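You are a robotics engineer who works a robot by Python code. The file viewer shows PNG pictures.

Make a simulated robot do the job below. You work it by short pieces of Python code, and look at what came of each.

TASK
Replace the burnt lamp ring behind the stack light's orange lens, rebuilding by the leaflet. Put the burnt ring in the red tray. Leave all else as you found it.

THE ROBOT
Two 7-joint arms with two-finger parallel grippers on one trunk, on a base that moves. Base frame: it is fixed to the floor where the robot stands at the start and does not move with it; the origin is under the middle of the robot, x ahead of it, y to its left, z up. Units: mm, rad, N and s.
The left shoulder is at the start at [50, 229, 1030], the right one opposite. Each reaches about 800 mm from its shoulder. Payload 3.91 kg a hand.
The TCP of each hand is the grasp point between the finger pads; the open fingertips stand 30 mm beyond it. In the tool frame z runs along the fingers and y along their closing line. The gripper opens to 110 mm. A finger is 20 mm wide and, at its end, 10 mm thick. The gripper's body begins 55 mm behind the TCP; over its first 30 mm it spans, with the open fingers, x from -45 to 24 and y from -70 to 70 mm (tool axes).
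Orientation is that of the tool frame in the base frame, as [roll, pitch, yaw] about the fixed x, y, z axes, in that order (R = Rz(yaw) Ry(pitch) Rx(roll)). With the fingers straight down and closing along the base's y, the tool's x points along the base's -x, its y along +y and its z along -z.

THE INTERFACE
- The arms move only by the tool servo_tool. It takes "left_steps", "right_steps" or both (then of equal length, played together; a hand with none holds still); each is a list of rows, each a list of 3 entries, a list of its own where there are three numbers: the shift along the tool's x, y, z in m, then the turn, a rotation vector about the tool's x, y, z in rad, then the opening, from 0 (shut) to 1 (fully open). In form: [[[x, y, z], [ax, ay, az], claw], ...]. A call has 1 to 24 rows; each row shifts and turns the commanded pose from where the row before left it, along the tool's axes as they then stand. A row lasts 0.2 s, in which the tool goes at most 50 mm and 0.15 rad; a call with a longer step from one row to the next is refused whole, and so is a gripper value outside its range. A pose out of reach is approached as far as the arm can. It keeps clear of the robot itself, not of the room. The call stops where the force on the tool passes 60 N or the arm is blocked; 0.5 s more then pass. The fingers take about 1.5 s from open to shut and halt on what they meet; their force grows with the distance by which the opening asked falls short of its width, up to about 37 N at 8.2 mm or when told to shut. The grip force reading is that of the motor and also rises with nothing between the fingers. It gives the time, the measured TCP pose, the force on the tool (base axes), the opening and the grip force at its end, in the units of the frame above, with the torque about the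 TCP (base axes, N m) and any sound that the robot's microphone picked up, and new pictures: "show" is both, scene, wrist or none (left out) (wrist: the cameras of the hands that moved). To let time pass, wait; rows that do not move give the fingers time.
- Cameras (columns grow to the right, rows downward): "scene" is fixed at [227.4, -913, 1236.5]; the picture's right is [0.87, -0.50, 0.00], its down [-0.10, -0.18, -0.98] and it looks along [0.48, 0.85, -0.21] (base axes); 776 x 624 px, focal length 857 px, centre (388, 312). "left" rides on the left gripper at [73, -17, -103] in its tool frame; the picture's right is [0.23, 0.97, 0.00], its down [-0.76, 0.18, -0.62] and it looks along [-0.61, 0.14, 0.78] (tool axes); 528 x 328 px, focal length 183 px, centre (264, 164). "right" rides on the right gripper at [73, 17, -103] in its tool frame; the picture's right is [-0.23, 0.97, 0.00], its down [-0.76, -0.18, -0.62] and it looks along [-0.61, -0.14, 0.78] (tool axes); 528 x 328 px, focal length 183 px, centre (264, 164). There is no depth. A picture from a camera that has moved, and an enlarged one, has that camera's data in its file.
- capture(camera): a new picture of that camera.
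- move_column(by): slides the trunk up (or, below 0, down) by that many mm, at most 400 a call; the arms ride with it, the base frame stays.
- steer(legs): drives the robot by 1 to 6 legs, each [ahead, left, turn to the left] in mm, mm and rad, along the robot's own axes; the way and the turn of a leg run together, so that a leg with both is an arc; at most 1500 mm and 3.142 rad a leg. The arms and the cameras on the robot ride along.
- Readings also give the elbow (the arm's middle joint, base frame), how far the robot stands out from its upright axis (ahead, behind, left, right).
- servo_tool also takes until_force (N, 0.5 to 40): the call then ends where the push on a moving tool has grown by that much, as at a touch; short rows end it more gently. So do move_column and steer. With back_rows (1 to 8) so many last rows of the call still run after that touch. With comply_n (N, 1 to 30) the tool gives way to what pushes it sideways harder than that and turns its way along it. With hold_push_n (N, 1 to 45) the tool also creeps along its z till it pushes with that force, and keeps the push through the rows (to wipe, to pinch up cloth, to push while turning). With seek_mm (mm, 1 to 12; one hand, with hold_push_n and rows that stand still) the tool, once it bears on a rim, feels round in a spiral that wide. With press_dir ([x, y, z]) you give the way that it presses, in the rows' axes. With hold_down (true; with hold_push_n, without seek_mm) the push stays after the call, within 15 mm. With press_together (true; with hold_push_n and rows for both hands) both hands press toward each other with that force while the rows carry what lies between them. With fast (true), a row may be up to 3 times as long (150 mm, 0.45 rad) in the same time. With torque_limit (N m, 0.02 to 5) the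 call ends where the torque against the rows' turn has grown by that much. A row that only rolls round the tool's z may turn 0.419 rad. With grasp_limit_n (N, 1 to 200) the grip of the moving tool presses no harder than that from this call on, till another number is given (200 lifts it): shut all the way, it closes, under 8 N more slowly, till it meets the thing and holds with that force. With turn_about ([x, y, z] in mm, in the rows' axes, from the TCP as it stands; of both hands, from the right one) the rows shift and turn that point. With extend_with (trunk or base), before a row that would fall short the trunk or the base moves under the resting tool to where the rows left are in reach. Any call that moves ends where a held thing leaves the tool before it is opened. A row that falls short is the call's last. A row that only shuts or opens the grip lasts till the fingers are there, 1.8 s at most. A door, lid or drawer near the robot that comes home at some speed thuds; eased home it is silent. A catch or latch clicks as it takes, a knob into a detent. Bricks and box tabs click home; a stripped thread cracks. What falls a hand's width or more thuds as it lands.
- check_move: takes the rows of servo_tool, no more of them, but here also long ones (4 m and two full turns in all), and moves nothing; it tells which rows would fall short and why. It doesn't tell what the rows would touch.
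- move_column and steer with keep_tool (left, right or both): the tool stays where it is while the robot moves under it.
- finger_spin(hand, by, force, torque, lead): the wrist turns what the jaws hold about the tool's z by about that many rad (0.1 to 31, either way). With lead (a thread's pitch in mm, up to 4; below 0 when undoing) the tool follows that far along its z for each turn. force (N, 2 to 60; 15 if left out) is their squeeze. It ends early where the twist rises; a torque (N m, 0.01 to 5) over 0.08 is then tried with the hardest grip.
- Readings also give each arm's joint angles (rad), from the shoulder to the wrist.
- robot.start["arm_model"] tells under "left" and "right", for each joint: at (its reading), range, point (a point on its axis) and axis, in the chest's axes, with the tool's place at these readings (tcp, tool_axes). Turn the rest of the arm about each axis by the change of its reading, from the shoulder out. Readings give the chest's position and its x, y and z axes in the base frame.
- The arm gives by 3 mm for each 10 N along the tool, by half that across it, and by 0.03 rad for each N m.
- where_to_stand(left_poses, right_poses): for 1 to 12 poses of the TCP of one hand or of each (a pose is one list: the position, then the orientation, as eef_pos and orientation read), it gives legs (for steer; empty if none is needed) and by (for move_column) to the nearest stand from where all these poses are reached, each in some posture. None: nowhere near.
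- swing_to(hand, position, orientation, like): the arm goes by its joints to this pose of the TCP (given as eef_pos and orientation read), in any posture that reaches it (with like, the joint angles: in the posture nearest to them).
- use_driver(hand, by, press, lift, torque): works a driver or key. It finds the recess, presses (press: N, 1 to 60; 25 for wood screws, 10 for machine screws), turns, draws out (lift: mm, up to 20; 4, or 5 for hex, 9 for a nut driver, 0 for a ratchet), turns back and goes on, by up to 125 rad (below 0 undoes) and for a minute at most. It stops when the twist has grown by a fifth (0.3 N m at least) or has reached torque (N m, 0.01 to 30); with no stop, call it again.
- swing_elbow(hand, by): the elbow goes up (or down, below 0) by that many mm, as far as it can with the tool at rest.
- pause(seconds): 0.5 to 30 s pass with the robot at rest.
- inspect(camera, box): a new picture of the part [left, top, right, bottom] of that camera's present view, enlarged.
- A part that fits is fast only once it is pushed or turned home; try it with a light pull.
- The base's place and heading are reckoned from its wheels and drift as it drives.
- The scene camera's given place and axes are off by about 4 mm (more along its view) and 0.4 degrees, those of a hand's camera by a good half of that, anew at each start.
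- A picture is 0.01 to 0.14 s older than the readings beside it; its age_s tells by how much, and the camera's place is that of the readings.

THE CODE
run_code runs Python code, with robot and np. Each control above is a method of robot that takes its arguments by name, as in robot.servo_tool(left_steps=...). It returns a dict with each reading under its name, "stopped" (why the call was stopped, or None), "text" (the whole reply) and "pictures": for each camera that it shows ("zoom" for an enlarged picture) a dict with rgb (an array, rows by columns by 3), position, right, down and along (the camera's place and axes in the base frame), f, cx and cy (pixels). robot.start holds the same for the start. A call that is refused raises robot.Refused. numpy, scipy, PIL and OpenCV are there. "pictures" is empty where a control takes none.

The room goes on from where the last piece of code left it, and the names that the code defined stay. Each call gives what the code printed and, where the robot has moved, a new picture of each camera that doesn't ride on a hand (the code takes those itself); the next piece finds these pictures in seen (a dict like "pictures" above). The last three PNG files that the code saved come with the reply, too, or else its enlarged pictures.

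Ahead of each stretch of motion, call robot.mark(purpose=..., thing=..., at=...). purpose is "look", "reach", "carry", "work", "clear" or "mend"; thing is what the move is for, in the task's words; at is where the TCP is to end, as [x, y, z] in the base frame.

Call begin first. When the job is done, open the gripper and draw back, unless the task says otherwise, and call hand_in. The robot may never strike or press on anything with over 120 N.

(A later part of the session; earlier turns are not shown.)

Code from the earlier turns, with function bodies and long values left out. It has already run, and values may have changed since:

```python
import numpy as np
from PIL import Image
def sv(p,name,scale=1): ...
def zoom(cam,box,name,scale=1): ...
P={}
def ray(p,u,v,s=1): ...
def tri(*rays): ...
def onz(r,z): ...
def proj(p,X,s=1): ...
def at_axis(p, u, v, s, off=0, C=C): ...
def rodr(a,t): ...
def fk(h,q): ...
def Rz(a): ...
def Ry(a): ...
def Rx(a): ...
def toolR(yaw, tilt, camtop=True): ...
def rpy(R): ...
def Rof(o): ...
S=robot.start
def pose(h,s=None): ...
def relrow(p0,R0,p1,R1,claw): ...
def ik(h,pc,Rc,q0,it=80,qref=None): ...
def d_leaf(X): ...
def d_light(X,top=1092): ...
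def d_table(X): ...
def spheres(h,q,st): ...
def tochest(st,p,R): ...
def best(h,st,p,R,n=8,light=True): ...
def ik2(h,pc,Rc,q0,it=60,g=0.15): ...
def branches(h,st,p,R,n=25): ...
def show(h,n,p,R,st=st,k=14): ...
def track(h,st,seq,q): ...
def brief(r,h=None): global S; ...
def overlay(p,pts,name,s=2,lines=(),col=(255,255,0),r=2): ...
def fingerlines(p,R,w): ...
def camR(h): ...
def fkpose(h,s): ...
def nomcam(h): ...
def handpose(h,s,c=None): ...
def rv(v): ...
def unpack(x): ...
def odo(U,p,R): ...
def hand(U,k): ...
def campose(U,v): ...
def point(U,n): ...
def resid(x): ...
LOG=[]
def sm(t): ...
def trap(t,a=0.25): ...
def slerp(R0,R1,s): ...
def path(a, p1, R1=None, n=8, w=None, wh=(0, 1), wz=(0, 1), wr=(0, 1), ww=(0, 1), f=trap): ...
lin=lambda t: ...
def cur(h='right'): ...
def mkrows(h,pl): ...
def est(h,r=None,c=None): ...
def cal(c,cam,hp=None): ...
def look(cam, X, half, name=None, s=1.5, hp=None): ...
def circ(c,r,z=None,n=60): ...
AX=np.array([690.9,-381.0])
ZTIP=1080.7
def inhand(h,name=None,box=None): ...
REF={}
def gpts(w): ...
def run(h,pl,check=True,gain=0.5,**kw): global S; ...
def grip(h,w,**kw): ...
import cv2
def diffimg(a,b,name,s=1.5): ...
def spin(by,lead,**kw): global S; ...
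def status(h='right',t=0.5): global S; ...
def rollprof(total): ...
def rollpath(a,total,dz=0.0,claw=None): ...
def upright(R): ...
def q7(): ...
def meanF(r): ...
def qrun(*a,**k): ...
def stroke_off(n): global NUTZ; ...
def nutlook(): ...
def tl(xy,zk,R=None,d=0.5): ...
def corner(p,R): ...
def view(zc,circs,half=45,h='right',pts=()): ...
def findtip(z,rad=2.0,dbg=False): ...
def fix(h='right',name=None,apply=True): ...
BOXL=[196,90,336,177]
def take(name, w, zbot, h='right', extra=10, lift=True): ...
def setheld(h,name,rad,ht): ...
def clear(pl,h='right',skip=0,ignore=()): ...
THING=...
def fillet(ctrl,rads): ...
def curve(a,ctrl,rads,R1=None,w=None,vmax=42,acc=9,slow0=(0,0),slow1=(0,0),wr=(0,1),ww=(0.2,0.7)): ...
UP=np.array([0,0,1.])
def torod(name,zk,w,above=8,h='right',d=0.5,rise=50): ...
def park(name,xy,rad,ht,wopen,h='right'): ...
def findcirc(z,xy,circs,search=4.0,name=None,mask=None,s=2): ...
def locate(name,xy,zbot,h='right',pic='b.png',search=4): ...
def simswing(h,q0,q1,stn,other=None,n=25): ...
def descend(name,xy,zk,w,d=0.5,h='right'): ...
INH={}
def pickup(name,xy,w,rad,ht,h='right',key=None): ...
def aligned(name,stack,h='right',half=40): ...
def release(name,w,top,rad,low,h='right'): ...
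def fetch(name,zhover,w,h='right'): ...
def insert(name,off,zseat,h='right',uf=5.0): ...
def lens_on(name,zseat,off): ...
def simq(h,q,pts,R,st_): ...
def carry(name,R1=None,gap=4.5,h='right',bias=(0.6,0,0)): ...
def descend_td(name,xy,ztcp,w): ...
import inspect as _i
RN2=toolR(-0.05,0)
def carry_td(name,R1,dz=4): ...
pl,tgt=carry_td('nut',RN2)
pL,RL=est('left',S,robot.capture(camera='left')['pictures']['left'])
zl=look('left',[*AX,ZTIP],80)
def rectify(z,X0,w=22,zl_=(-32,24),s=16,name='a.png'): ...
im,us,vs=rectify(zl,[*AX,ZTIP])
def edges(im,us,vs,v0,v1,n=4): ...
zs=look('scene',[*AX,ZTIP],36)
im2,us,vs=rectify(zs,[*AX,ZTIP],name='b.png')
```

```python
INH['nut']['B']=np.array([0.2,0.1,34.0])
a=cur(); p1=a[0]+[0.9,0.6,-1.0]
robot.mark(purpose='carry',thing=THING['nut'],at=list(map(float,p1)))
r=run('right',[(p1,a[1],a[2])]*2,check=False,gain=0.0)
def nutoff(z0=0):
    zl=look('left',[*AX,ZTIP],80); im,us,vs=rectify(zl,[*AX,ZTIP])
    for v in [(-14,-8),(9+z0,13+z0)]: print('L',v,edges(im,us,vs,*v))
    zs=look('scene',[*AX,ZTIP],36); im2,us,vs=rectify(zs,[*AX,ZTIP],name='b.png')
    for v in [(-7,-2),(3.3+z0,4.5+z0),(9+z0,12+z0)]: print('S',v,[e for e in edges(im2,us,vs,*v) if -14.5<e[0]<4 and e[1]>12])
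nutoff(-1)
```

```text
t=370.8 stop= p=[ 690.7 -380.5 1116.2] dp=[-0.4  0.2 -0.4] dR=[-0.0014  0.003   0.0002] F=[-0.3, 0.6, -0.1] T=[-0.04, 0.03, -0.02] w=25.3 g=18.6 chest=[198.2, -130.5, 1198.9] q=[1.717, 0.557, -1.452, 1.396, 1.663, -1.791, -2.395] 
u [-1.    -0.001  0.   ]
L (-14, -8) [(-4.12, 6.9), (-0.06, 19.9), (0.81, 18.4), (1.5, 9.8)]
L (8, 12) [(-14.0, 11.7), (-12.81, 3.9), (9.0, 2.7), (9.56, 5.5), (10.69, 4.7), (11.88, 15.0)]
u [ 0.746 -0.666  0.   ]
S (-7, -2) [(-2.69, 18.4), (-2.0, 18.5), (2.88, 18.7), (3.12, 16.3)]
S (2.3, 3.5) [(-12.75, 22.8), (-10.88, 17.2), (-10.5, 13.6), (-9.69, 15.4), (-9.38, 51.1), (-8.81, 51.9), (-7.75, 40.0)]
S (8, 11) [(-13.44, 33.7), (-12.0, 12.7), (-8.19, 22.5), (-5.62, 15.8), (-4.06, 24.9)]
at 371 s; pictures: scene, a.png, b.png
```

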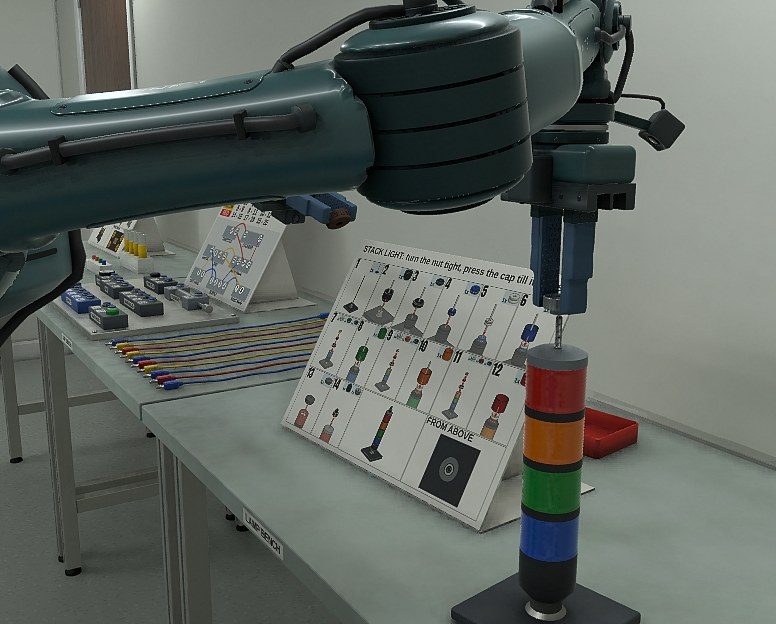

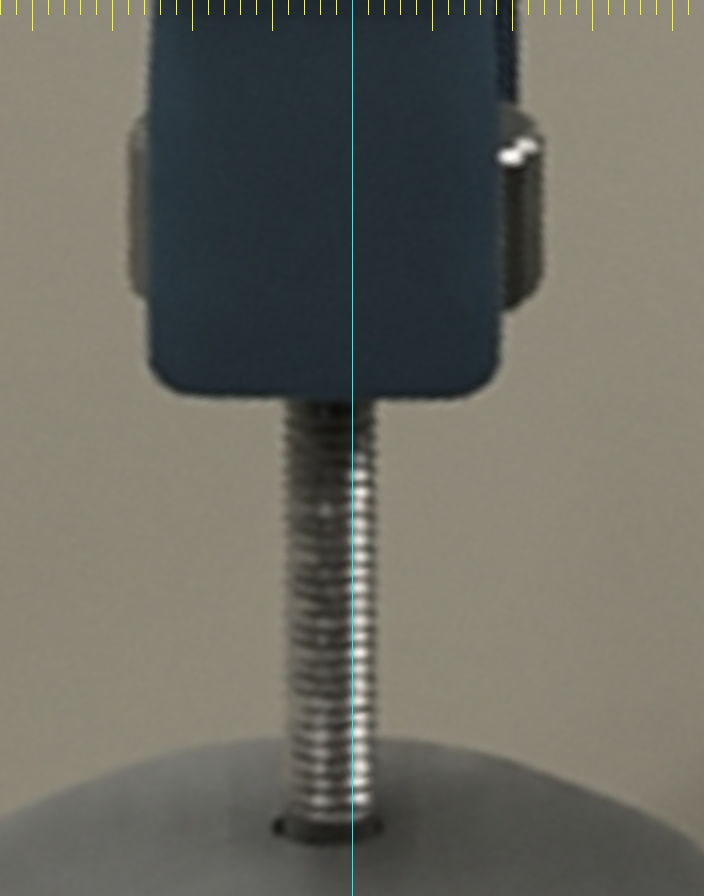

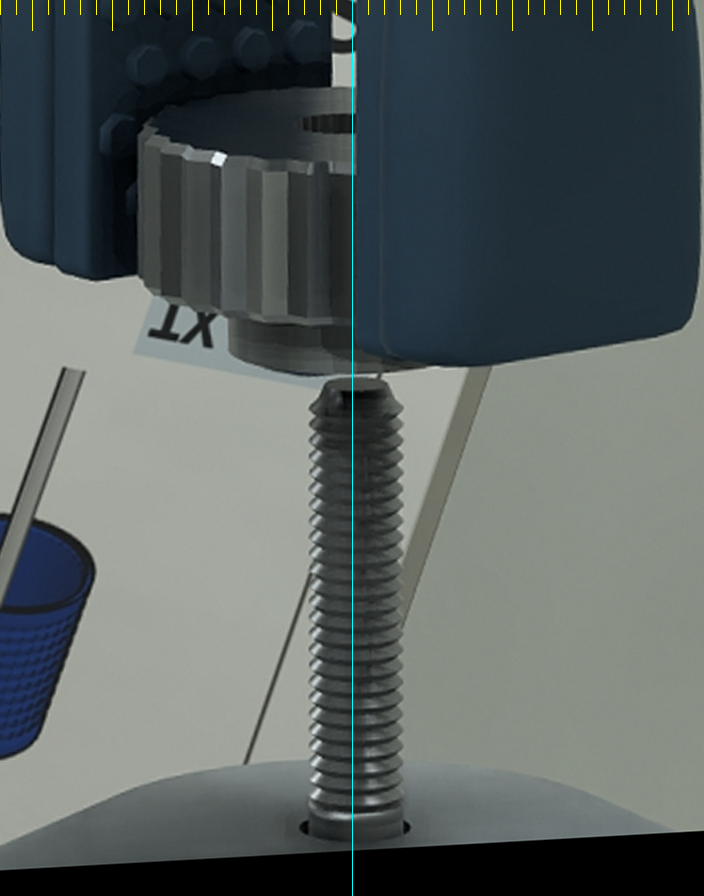

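```python
a=cur(); p0=a[0]+[0.25,-0.35,0]; zb=1082.7   # nut bottom now
z=a[0][2]; end=z-(zb-1055.5)
robot.mark(purpose='carry',thing=THING['nut'],at=[float(p0[0]),float(p0[1]),float(end+2)])
zs_=[z-0.4,z-1.4,z-2.6,z-4,z-5.5,z-7.5,z-10.5,z-14,z-17.5,z-20.5,z-22.5,z-24,z-25,z-26,z-27,z-28]
r=run('right',[(np.r_[p0[:2],q],a[1],a[2]) for q in zs_],until_force=3.5)
p,R=est('right',S,P['last_right']); print('nut bottom',(p+R@INH['nut']['B']).round(2))
nutoff(-24)
```

```text
t=374.7 stop=stopped in row 16 (right hand): the force on the tool changed by as much as was asked; the p=[ 690.8 -381.1 1091. ] dp=[-0.6 -0.1  2.4] dR=[-0.0006  0.0027  0.0008] F=[-0.1, -0.4, 0.0] T=[0.02, -0.02, -0.02] w=25.3 g=18.0 chest=[198.3, -131.2, 1201.0] q=[1.677, 0.571, -1.48, 1.422, 1.641, -1.737, -2.391] 
nut bottom [ 690.82 -381.33 1056.99]
u [-1.    -0.001  0.   ]
L (-14, -8) [(-14.06, 8.5), (-12.94, 6.2), (9.0, 7.0), (10.69, 1.8), (11.19, 1.8), (11.81, 10.4)]
L (-15, -11) [(-14.06, 11.3), (-12.81, 4.4), (9.0, 9.6), (9.62, 3.9), (9.94, 2.8), (10.25, 4.1), (11.75, 15.9)]
u [ 0.746 -0.666  0.   ]
S (-7, -2) []
S (-20.7, -19.5) [(-7.62, 21.3), (-6.0, 13.0), (-5.06, 20.0), (-3.44, 27.6)]
S (-15, -12) [(-12.81, 31.4), (-7.62, 16.0), (-3.44, 21.2)]
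at 375 s; pictures: scene, a.png, b.png
```

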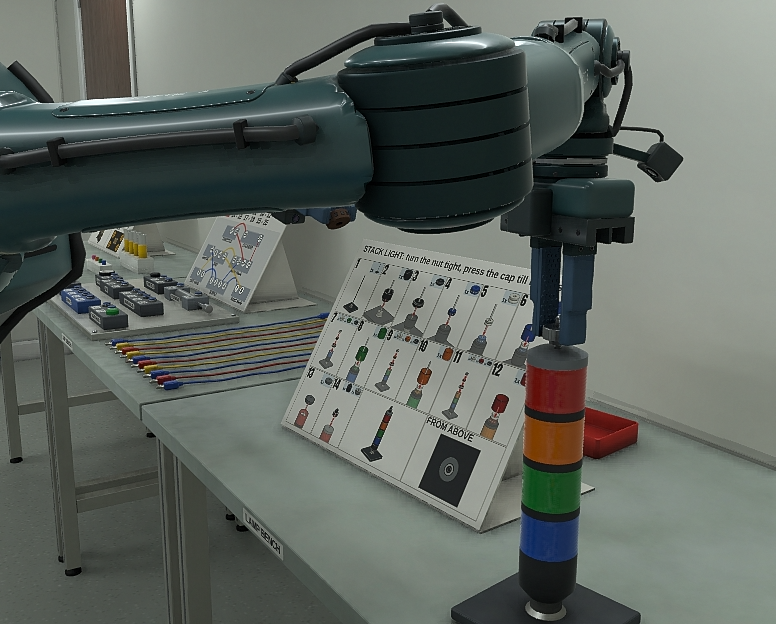

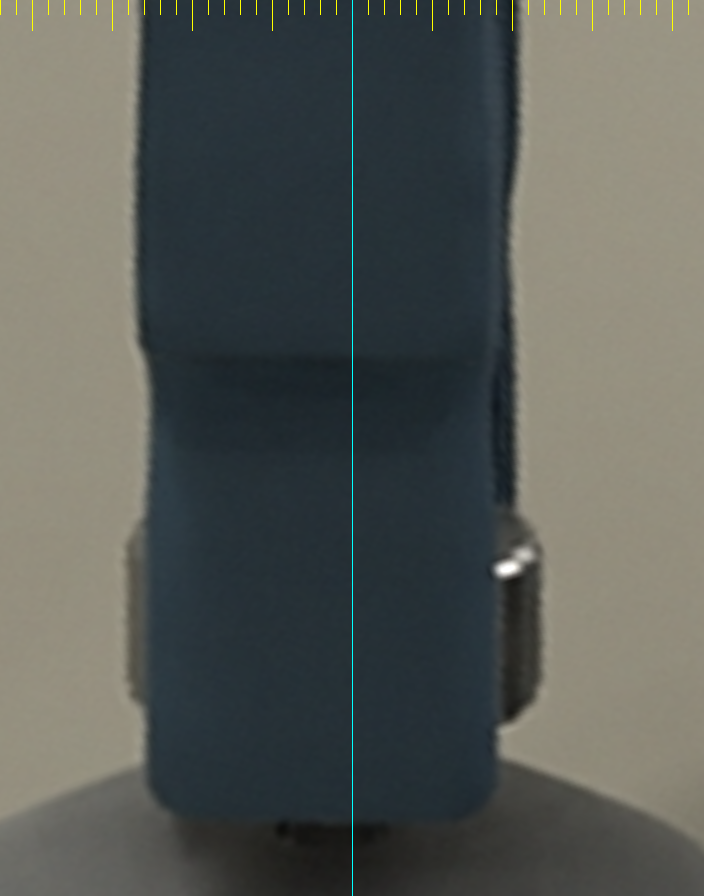

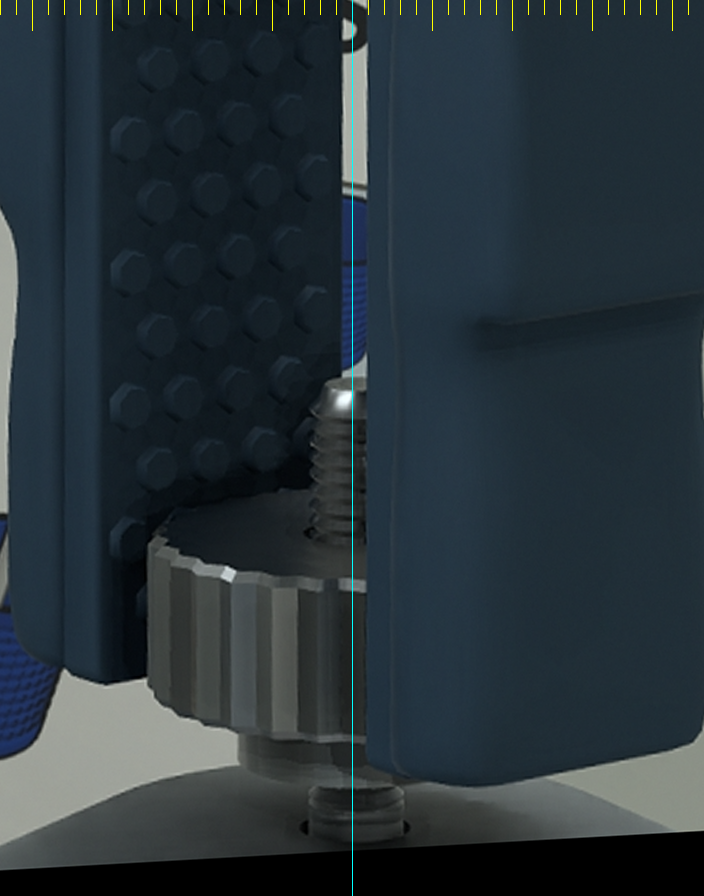

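```python
a=cur(); robot.mark(purpose='work',thing=THING['nut'],at=list(map(float,a[0]-UP*0.8)))
a=(np.r_[a[0][:2]+[0.2,0],a[0][2]-0.5],a[1],a[2])
pl=rollpath(a,5.0,dz=0.8)
r=run('right',pl+[pl[-1]]*2,torque_limit=0.4,gain=0.0)
def nutpic(name='b.png'):
    zs=look('scene',[*AX,ZTIP-14],36); im,us,vs=rectify(zs,[*AX,ZTIP],zl_=(-36,6),s=20,name=name)
    pr=im[:,(us>-1)&(us<1.2)].mean(1); g=np.linalg.norm(np.gradient(pr,axis=0),axis=1)
    from scipy.signal import find_peaks
    pk,_=find_peaks(g,height=6); print([(round(float(vs[k]),2),round(float(g[k]),1)) for k in pk if vs[k]<-9])
nutpic()
```

```text
t=377.7 stop= p=[ 690.9 -381.8 1090.5] dp=[-0.1 -0.6  0.8] dR=[ 0.0034 -0.0046 -0.002 ] F=[-0.2, -0.6, 2.6] T=[0.01, 0.0, 0.01] w=25.3 g=18.0 chest=[197.5, -131.8, 1199.3] q=[1.768, 0.576, -1.618, 1.426, 1.728, -1.655, 2.602] {'right_mean force': [-0.79, -0.02, 2.69]}
u [ 0.746 -0.666  0.   ]
[(-9.2, 10.7), (-10.2, 21.7), (-10.55, 9.4), (-13.0, 33.6), (-13.2, 6.6), (-13.75, 33.4), (-22.7, 14.1), (-24.75, 8.7), (-26.05, 32.5), (-26.3, 6.1), (-26.65, 9.8), (-26.85, 7.9), (-27.0, 7.3), (-27.2, 8.5)]
at 378 s; pictures: scene, b.png
```

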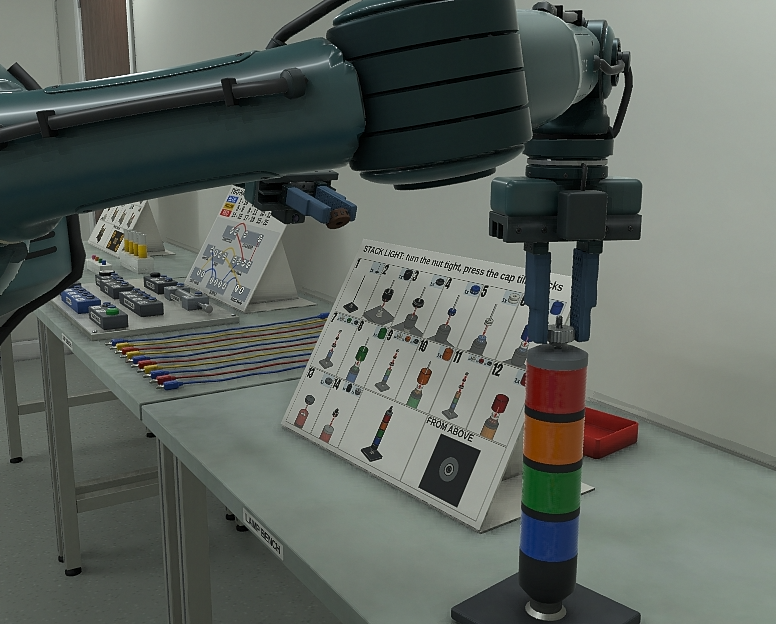

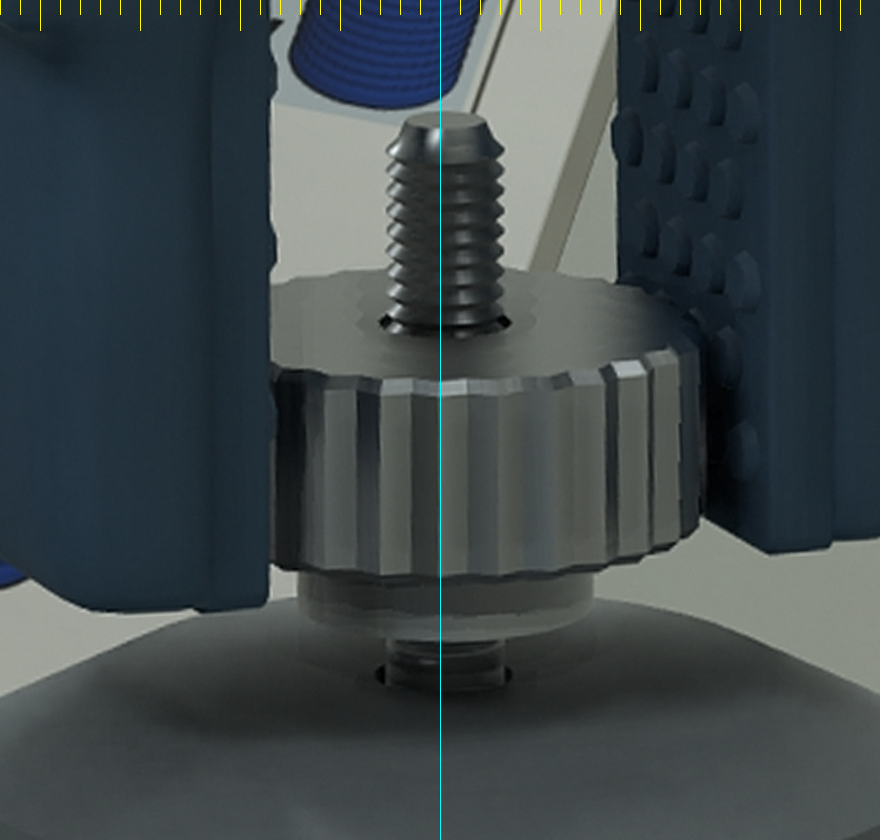

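```python
def backstroke(tot,up=0.0,wclose=21.0):
    a=cur(); F=np.array(S.get('right_mean force',S['right_ft_force']))
    a1=(a[0]+np.r_[0.07*F[:2],0],a[1],33/110.)
    pl=[(a[0],a[1],33/110.)]+rollpath(a1,-tot,dz=-up)
    pl+=[(pl[-1][0],pl[-1][1],wclose/110.)]; pl+=[pl[-1]]*2
    return run('right',pl,gain=0.0)
def fwdstroke(tot,tl_=0.25):
    a=cur(); F=np.array(S.get('right_mean force',S['right_ft_force']))
    a=(a[0]+np.r_[0.07*F[:2],0],a[1],a[2])
    pl=rollpath(a,tot,dz=tot/(2*np.pi))
    return run('right',pl+[pl[-1]]*2,torque_limit=tl_,gain=0.0)
robot.mark(purpose='work',thing=THING['nut'],at=[float(AX[0]),float(AX[1]),1087.0])
for k in range(2):
    backstroke(5.0,up=0.7 if k==0 else 0.0)
    r=fwdstroke(5.0); nutpic()
    if r['stopped'] or np.linalg.norm(r['right_mean force'][:2])>3: break
```

```text
t=382.1 stop= p=[ 691.  -381.2 1090.5] dp=[ 0.  -0.   0.1] dR=[ 0.005  -0.0055 -0.0004] F=[-0.5, -0.4, -0.5] T=[0.01, 0.0, 0.0] w=24.7 g=14.8 chest=[197.3, -130.4, 1200.4] q=[1.676, 0.576, -1.477, 1.428, 1.639, -1.73, -2.391] {'right_mean force': [-0.04, -0.41, -0.09]}
t=385.2 stop= p=[ 690.6 -381.3 1089.4] dp=[-0.3 -0.1 -0.2] dR=[ 0.0027 -0.0051 -0.0043] F=[-1.1, -1.3, 0.1] T=[0.01, -0.03, 0.06] w=24.7 g=14.5 chest=[197.2, -130.3, 1201.4] q=[1.758, 0.578, -1.611, 1.428, 1.717, -1.655, 2.606] {'right_mean force': [-0.52, -0.23, -0.3]}
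u [ 0.746 -0.666  0.   ]
[(-10.2, 16.7), (-11.2, 22.7), (-11.6, 16.1), (-13.55, 12.7), (-13.75, 60.0), (-13.95, 6.1), (-14.5, 25.7), (-23.55, 19.4), (-25.5, 6.4), (-25.65, 6.7), (-26.85, 30.0), (-27.05, 6.4)]
t=389.6 stop= p=[ 690.9 -381.3 1089.4] dp=[-0.  -0.1 -0.2] dR=[ 0.0026 -0.0003 -0.0009] F=[0.7, -0.9, 0.1] T=[0.03, 0.03, 0.03] w=25.3 g=16.0 chest=[197.1, -131.1, 1198.7] q=[1.676, 0.571, -1.478, 1.422, 1.641, -1.735, -2.391] {'right_mean force': [0.26, -0.37, -0.86]}
t=392.7 stop= p=[ 690.8 -381.4 1088.3] dp=[-0.1 -0.2 -0.5] dR=[ 0.0029 -0.0077 -0.0021] F=[0.4, -0.4, -0.5] T=[-0.01, 0.0, -0.02] w=25.3 g=16.6 chest=[197.2, -131.0, 1198.9] q=[1.761, 0.578, -1.613, 1.431, 1.719, -1.653, 2.604] {'right_mean force': [0.07, -0.41, 0.47]}
u [ 0.746 -0.666  0.   ]
[(-10.2, 12.0), (-11.2, 14.1), (-12.0, 6.8), (-12.2, 25.6), (-12.45, 18.7), (-14.35, 7.9), (-14.55, 40.8), (-14.85, 7.1), (-15.35, 37.4), (-24.3, 21.0), (-26.4, 7.4), (-27.65, 27.3)]
at 393 s; pictures: scene, b.png
```

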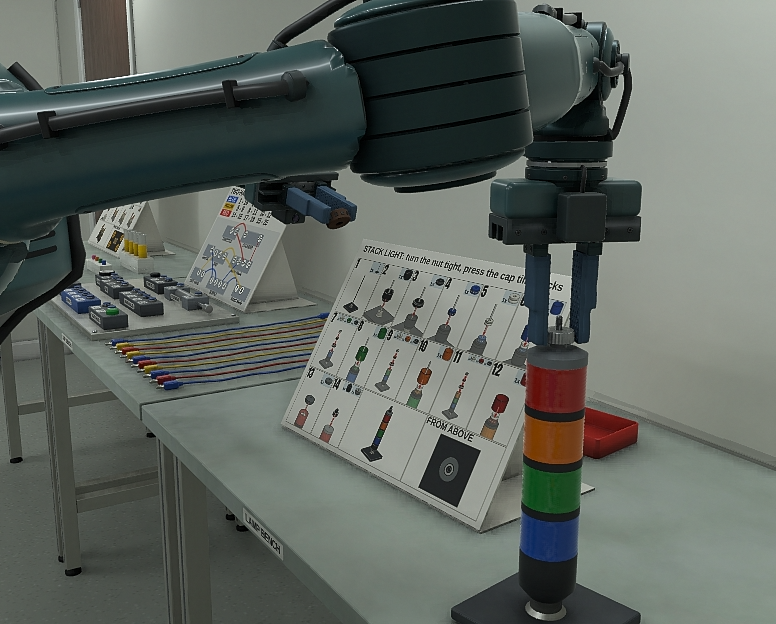

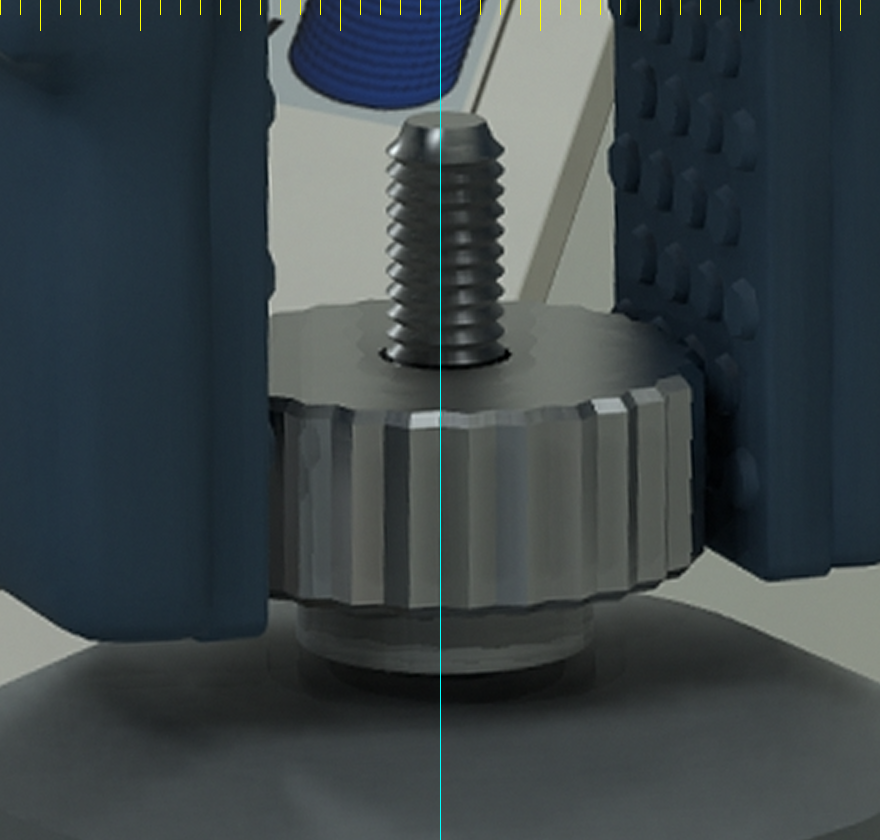

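```python
for k in range(2):
    backstroke(5.0)
    r=fwdstroke(5.0,0.15); nutpic()
    print(r['text'][:400] if r['stopped'] else '')
    if r['stopped'] or np.linalg.norm(r['right_mean force'][:2])>3 or abs(r['right_ft_torque'][2])>0.1: break
```

```text
t=397.1 stop= p=[ 690.8 -381.4 1088.2] dp=[-0.1 -0.1 -0.6] dR=[ 0.0015 -0.0017 -0.0038] F=[-0.7, 0.6, 0.0] T=[-0.03, -0.01, 0.0] w=24.9 g=14.7 chest=[197.1, -131.0, 1198.5] q=[1.672, 0.572, -1.475, 1.424, 1.635, -1.735, -2.388] {'right_mean force': [0.03, -0.45, -0.29]}
t=400.2 stop= p=[ 691.6 -381.3 1087.3] dp=[ 0.7 -0.1 -0.7] dR=[ 0.0039 -0.0044 -0.0024] F=[-0.6, -1.2, 0.0] T=[-0.01, 0.01, -0.03] w=24.6 g=13.6 chest=[198.0, -130.6, 1202.3] q=[1.749, 0.579, -1.606, 1.431, 1.712, -1.653, 2.606] {'right_mean force': [-0.34, -0.52, 0.47]}
u [ 0.746 -0.666  0.   ]
[(-10.2, 8.1), (-11.2, 10.4), (-11.55, 6.5), (-12.2, 12.0), (-15.35, 43.1), (-16.15, 30.1), (-25.15, 16.3), (-28.45, 13.8)]

t=404.6 stop= p=[ 691.3 -381.  1087.1] dp=[ 0.4  0.3 -0.9] dR=[ 0.003  -0.0024 -0.0046] F=[-0.3, 1.3, 0.0] T=[-0.02, 0.01, 0.04] w=24.8 g=16.0 chest=[198.0, -130.5, 1201.8] q=[1.662, 0.574, -1.471, 1.428, 1.628, -1.731, -2.386] {'right_mean force': [-0.13, 0.47, -0.28]}
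t=407.7 stop= p=[ 691.3 -381.  1085.8] dp=[ 0.4  0.2 -1.4] dR=[ 0.0024 -0.0066 -0.0045] F=[0.6, -0.3, -0.6] T=[0.02, 0.0, 0.04] w=24.8 g=16.4 chest=[198.2, -129.9, 1200.7] q=[1.751, 0.579, -1.606, 1.433, 1.71, -1.653, 2.609] {'right_mean force': [-0.55, -0.23, 0.18]}
u [ 0.746 -0.666  0.   ]
[(-12.2, 13.0), (-12.6, 11.6), (-13.2, 9.9), (-16.2, 24.5), (-16.95, 22.5), (-25.95, 12.4)]

at 408 s; pictures: scene, b.png
```

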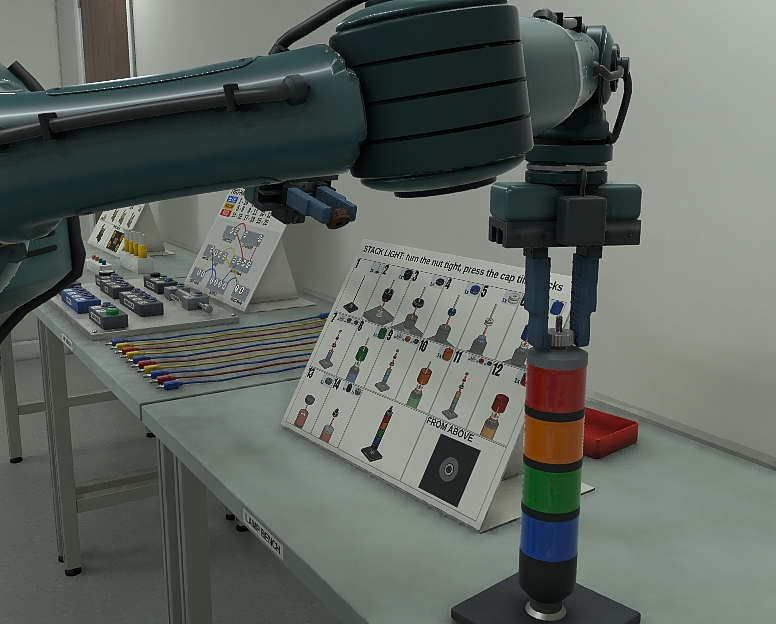

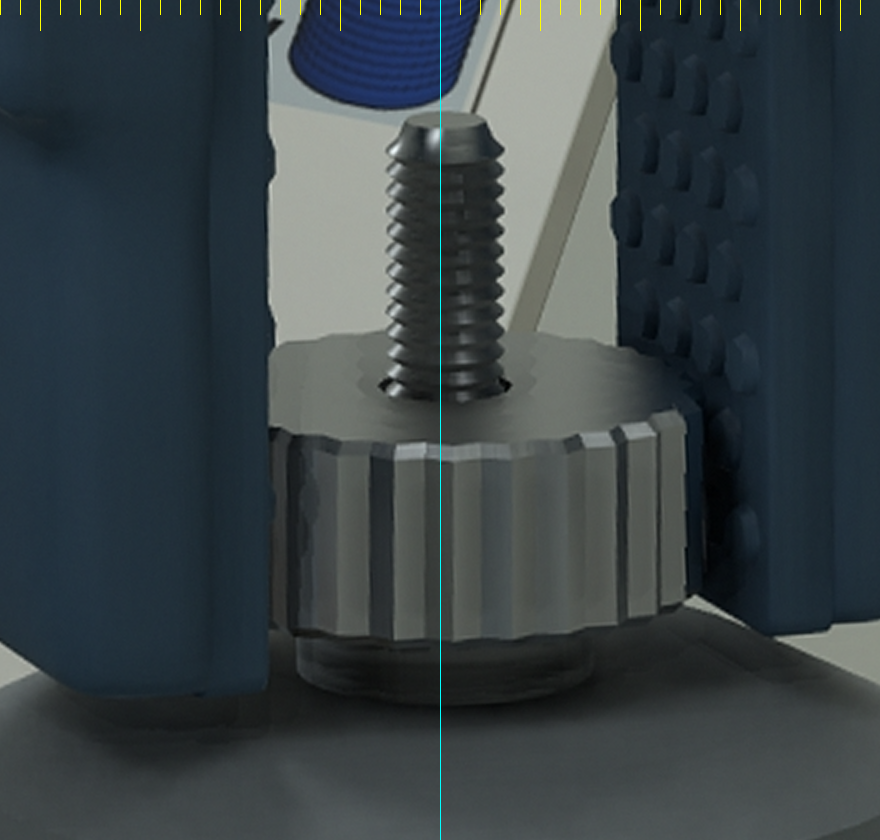

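```python
backstroke(5.0,up=1.2,wclose=19.5)
a=cur(); n=20
pl=[(a[0]+a[1][:,2]*0.25*k/(2*np.pi),a[1]@Rz(0.25*k),a[2]) for k in range(1,n+1)]
r=run('right',pl+[pl[-1]]*2,torque_limit=0.15,gain=0.0); print(r['stopped'])
nutpic()
diffimg(P['base0'],look('scene',[650,-380,812],60),'a.png',1)
```

```text
t=412.3 stop= p=[ 691.1 -380.6 1087.9] dp=[ 0.2  0.7 -0.5] dR=[ 0.0028 -0.0012 -0.0058] F=[-0.1, -0.5, -0.7] T=[-0.02, -0.04, 0.0] w=24.7 g=22.2 chest=[198.1, -129.8, 1200.3] q=[1.669, 0.574, -1.475, 1.428, 1.635, -1.733, -2.384] {'right_mean force': [-0.32, -0.24, -0.2]}
t=413.6 stop=stopped in row 3 (right hand): the torque grew by the amount asked; the commanded pose is  p=[ 691.1 -381.2 1088.4] dp=[0.3 0.1 0.8] dR=[-2.2000e-03 -1.3000e-03 -1.8487e+00] F=[0.3, 0.2, -0.8] T=[-0.03, -0.03, -0.08] w=24.6 g=21.7 chest=[198.0, -130.8, 1202.2] q=[1.667, 0.578, -1.477, 1.431, 1.634, -1.724, -1.824] 
stopped in row 3 (right hand): the torque grew by the amount asked; the commanded pose is now the measured one
u [ 0.746 -0.666  0.   ]
[(-28.65, 13.0)]
at 414 s; pictures: scene, b.png, a.png
```

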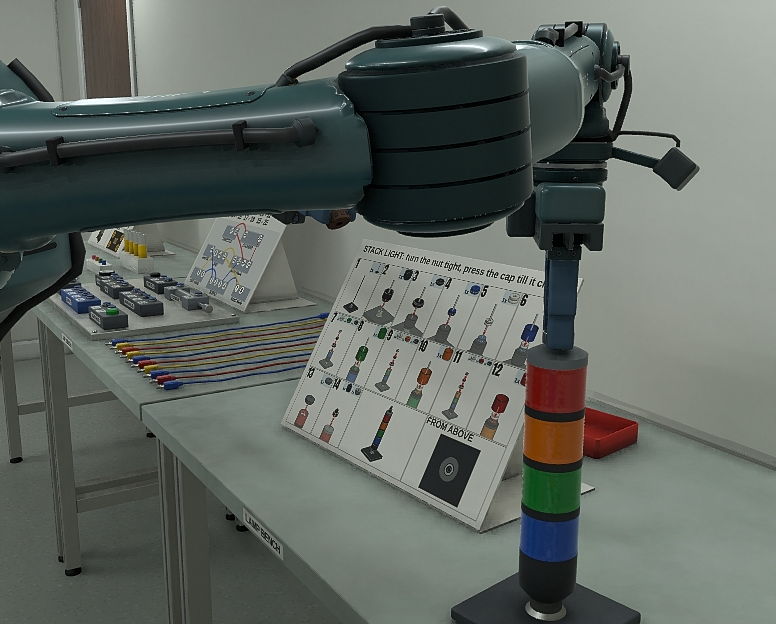

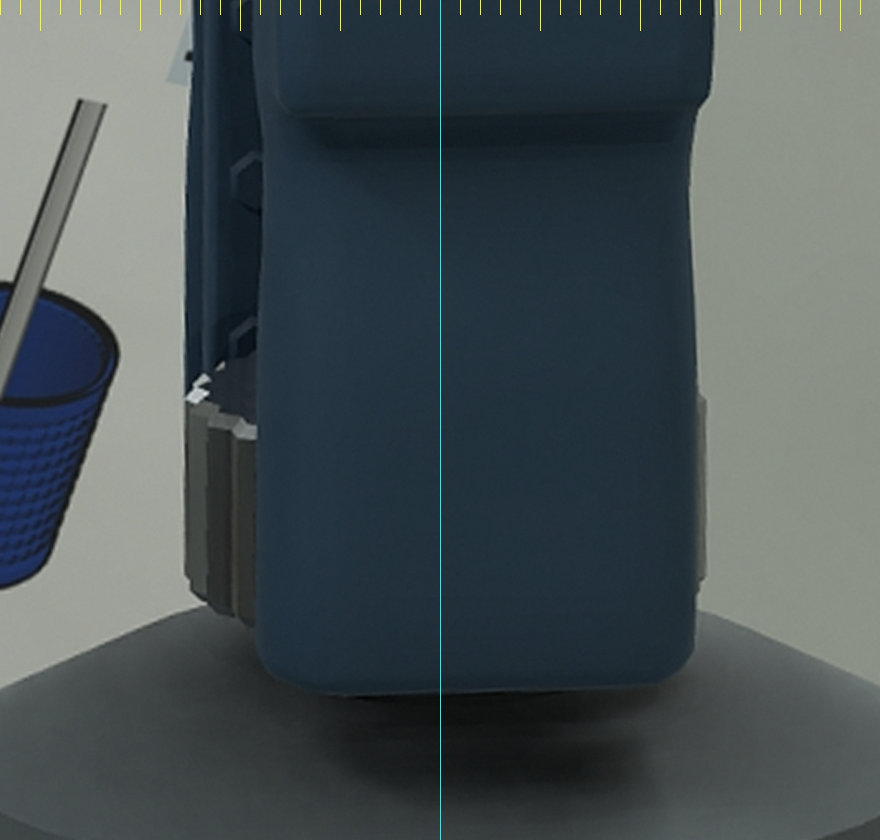

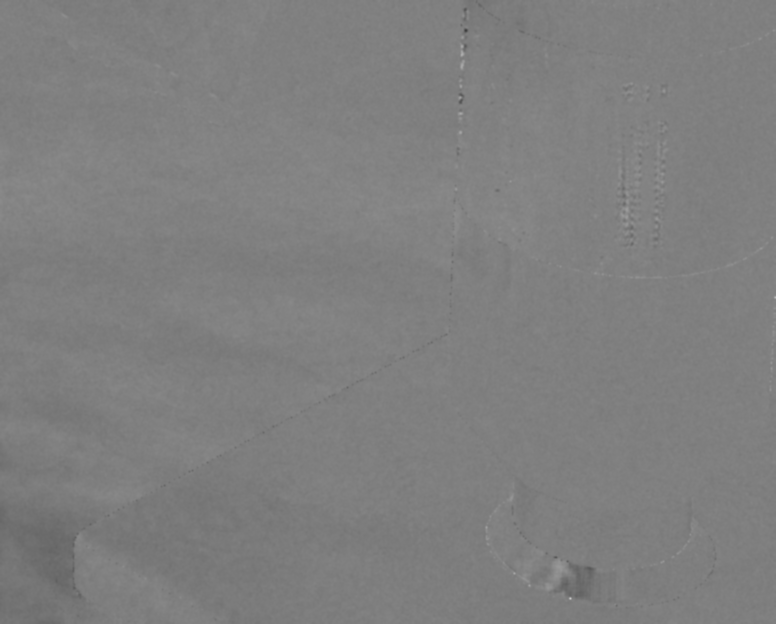

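```python
a=cur(); robot.mark(purpose='work',thing=THING['nut'],at=list(map(float,a[0])))
r=grip('right',0); a=cur()
pl=[(a[0],a[1]@Rz(0.04*k),0.0) for k in range(1,9)]
r=run('right',pl+[pl[-1]]*2,torque_limit=0.35,gain=0.0); print(r['stopped'])
diffimg(P['base0'],look('scene',[650,-380,812],60),'a.png',1)
nutpic()
```

```text
t=414.1 stop= p=[ 691.2 -381.1 1088.1] dp=[ 0.1  0.1 -0.3] dR=[ 0.0007 -0.001   0.0056] F=[-0.1, -0.4, 1.0] T=[0.01, -0.03, -0.13] w=24.2 g=36.1 chest=[198.0, -130.8, 1202.2] q=[1.667, 0.578, -1.477, 1.431, 1.634, -1.724, -1.829] {'right_mean force': [-0.37, -0.17, 0.16]}
t=417.0 stop= p=[ 691.  -380.8 1088.3] dp=[-0.1  0.4  0. ] dR=[-0.001  -0.0022  0.0147] F=[-0.3, 0.5, -0.1] T=[0.0, -0.03, 0.18] w=24.2 g=35.9 chest=[198.1, -130.8, 1202.2] q=[1.662, 0.578, -1.47, 1.435, 1.628, -1.728, -1.518] {'right_mean force': [0.65, -0.11, 0.02]}
None
u [ 0.746 -0.666  0.   ]
[(-28.75, 13.2)]
at 417 s; pictures: scene, a.png, b.png
```

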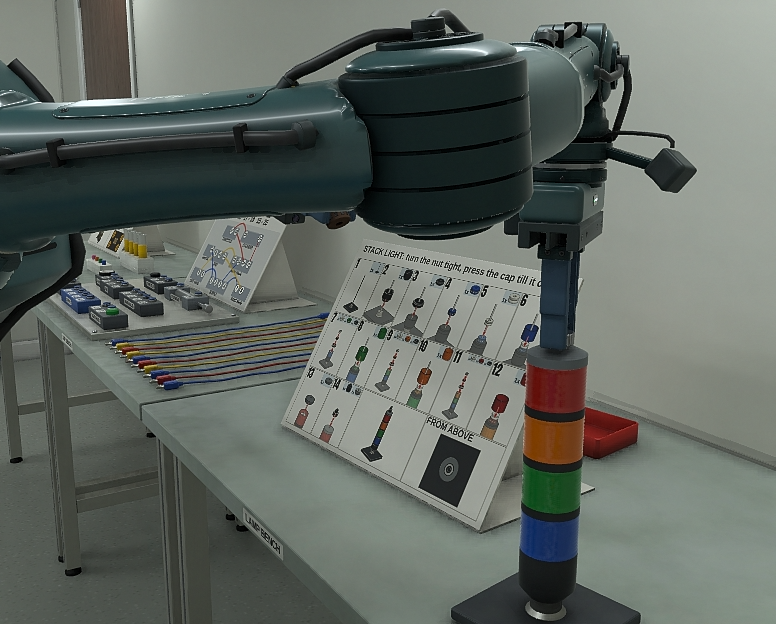

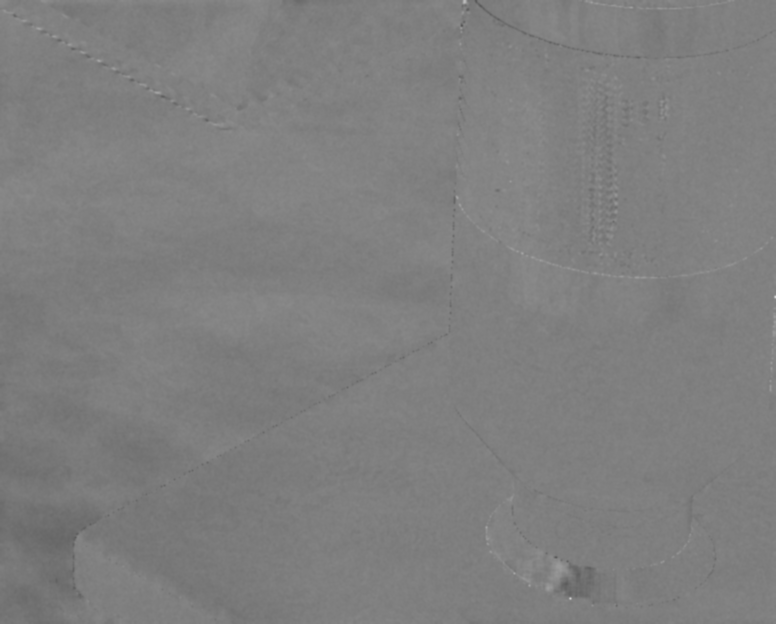

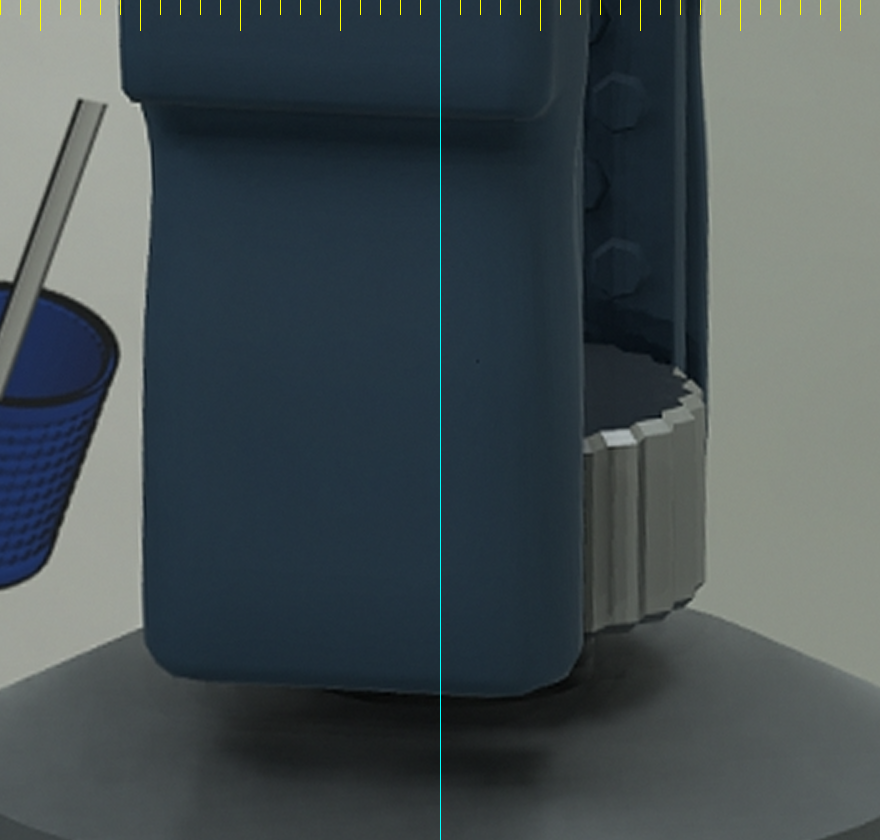

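```python
a=cur()
pl=[(a[0]+a[1][:,2]*0.05*k/(2*np.pi),a[1]@Rz(0.05*k),0.0) for k in range(1,9)]
r=run('right',pl+[pl[-1]]*2,torque_limit=0.27,gain=0.0); print(r['stopped']); print(r['text'][:900])
diffimg(P['base0'],look('scene',[650,-380,812],60),'a.png',1)
nutpic()
z=robot.inspect(camera='right',box=BOXL)['pictures']['zoom']; sv(z,'c.png',2)
```

```text
t=420.3 stop= p=[ 691.1 -379.7 1088.1] dp=[-0.1  1.4 -0.1] dR=[ 0.0006 -0.0034  0.0138] F=[1.8, 1.9, 0.3] T=[0.07, 0.07, 0.19] w=24.2 g=35.7 chest=[198.3, -130.6, 1202.2] q=[1.655, 0.578, -1.459, 1.436, 1.621, -1.731, -1.117] {'right_mean force': [2.1, 1.95, 0.18]}
None
time: 420.3
left_eef_pos: [689.2, 44.8, 1134.1]
left_orientation: [3.121, -1.311, -1.382]
left_ft_force: [-0.6, 0.4, 0.1]
left_mean force: [-0.38, -0.35, -0.01]
left_ft_torque: [0.02, -0.01, 0.02]
left_width: 28.7
left_finger_force: 17.8
left_joint angles: [0.965, 1.388, -0.953, 1.848, -0.483, 0.866, -1.269]
left_elbow: [397.3, 375.3, 1171.5]
right_eef_pos: [691.3, -379.4, 1088.6]
right_orientation: [-3.138, 0.004, -1.318]
right_ft_force: [1.8, 1.9, 0.3]
right_mean force: [2.1, 1.95, 0.18]
right_ft_torque: [0.07, 0.07, 0.19]
right_width: 24.2
right_finger_force: 35.7
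right_joint angles: [1.655, 0.578, -1.459, 1.436, 1.621, -1.731, -1.117]
right_elbow: [455.1, -559.1, 1225.6]
right joints allow a turn about the tool's z of: [4.014, -1.745]
trunk travel left (down, up): [-421.0, 82.0]
robot x, y, heading: [193.4, -129.2, -0.164]
stands out: [587.0, 295.0, 594.0, 447.0]
chest position: [198
u [ 0.746 -0.666  0.   ]
[(-9.2, 17.3), (-9.6, 13.2), (-10.0, 9.4), (-10.2, 29.5), (-10.6, 15.2), (-11.2, 19.8), (-11.6, 14.3), (-12.0, 8.6), (-12.2, 22.5), (-12.6, 20.3), (-13.25, 19.8), (-13.6, 17.9), (-14.2, 17.0), (-16.4, 18.1), (-17.15, 19.3), (-26.15, 6.2)]
at 420 s; pictures: scene, a.png, b.png, c.png
```

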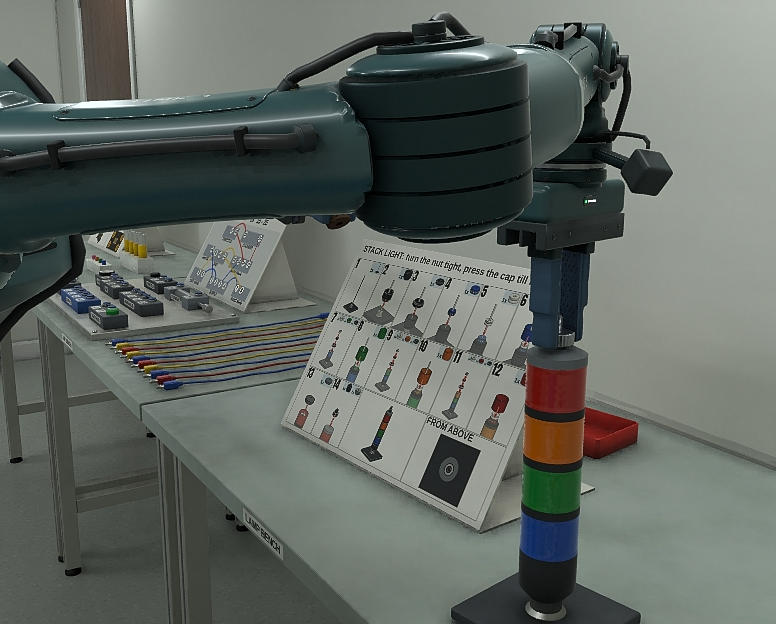

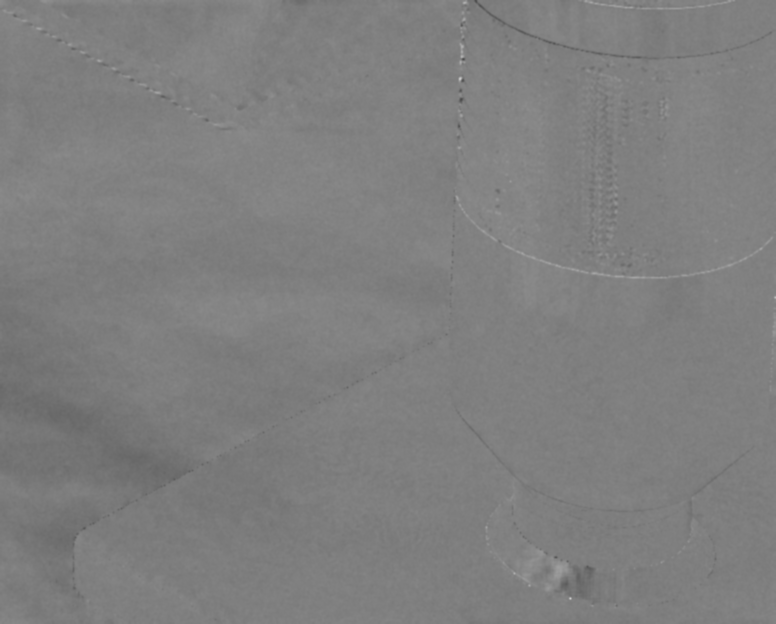

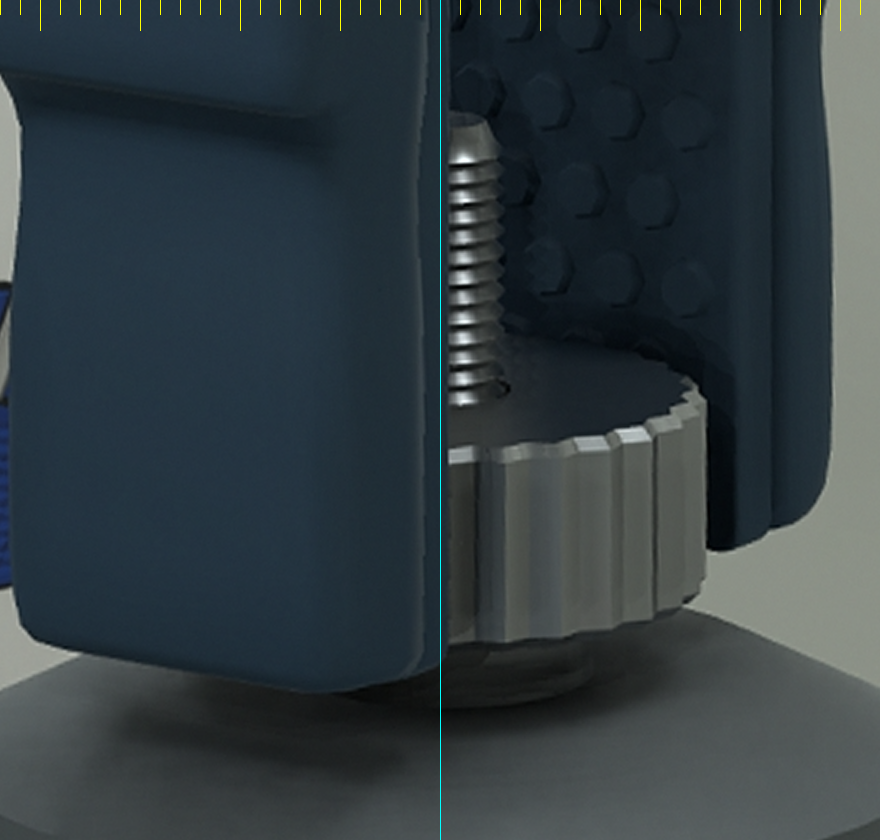

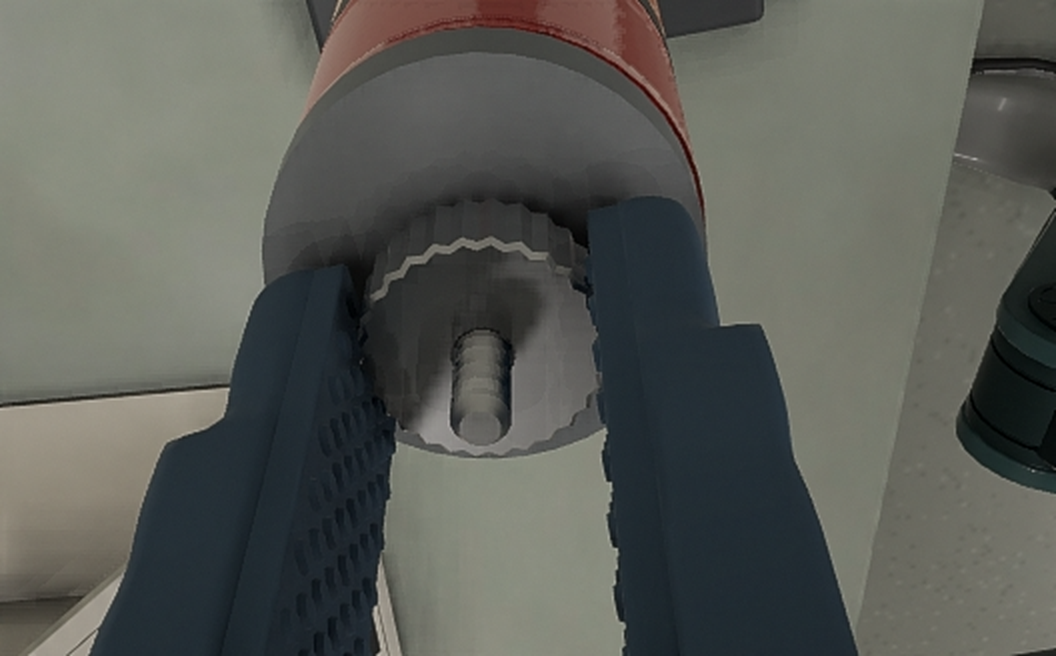

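```python
z0=P['s_top']; print(z0['f'],z0['position'],[k for k in P.keys()])
z1=robot.inspect(camera='scene',box=[500,295,610,395])['pictures']['zoom']
A=np.asarray(z0['rgb']);B=np.asarray(z1['rgb']); print(A.shape,B.shape)
H,W=A.shape[:2]
ca=A[int(H*0.08):int(H*0.85),int(W*0.2):int(W*0.83)]; cb=B[int(H*0.08):int(H*0.85),int(W*0.2):int(W*0.83)]
Image.fromarray(np.hstack([ca,cb])).resize((int(ca.shape[1]*2*1.6),int(ca.shape[0]*1.6)),Image.LANCZOS).save('a.png')
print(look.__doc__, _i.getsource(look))
for l in LOG[:40]:
    pass
```

```text
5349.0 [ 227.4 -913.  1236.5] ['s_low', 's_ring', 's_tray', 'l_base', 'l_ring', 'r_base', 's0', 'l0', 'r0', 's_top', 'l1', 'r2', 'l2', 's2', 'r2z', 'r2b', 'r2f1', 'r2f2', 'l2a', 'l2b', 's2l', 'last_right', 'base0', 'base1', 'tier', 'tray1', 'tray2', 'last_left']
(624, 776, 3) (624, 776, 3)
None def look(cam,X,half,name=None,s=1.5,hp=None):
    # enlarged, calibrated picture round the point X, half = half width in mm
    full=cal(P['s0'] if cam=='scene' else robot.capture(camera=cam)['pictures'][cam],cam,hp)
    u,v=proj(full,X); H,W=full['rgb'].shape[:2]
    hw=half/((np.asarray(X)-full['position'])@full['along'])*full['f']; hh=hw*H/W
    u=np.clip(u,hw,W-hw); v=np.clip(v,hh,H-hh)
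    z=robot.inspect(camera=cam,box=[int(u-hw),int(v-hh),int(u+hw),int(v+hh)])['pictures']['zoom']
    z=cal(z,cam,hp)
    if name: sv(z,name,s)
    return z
at 420 s; pictures: a.png
```

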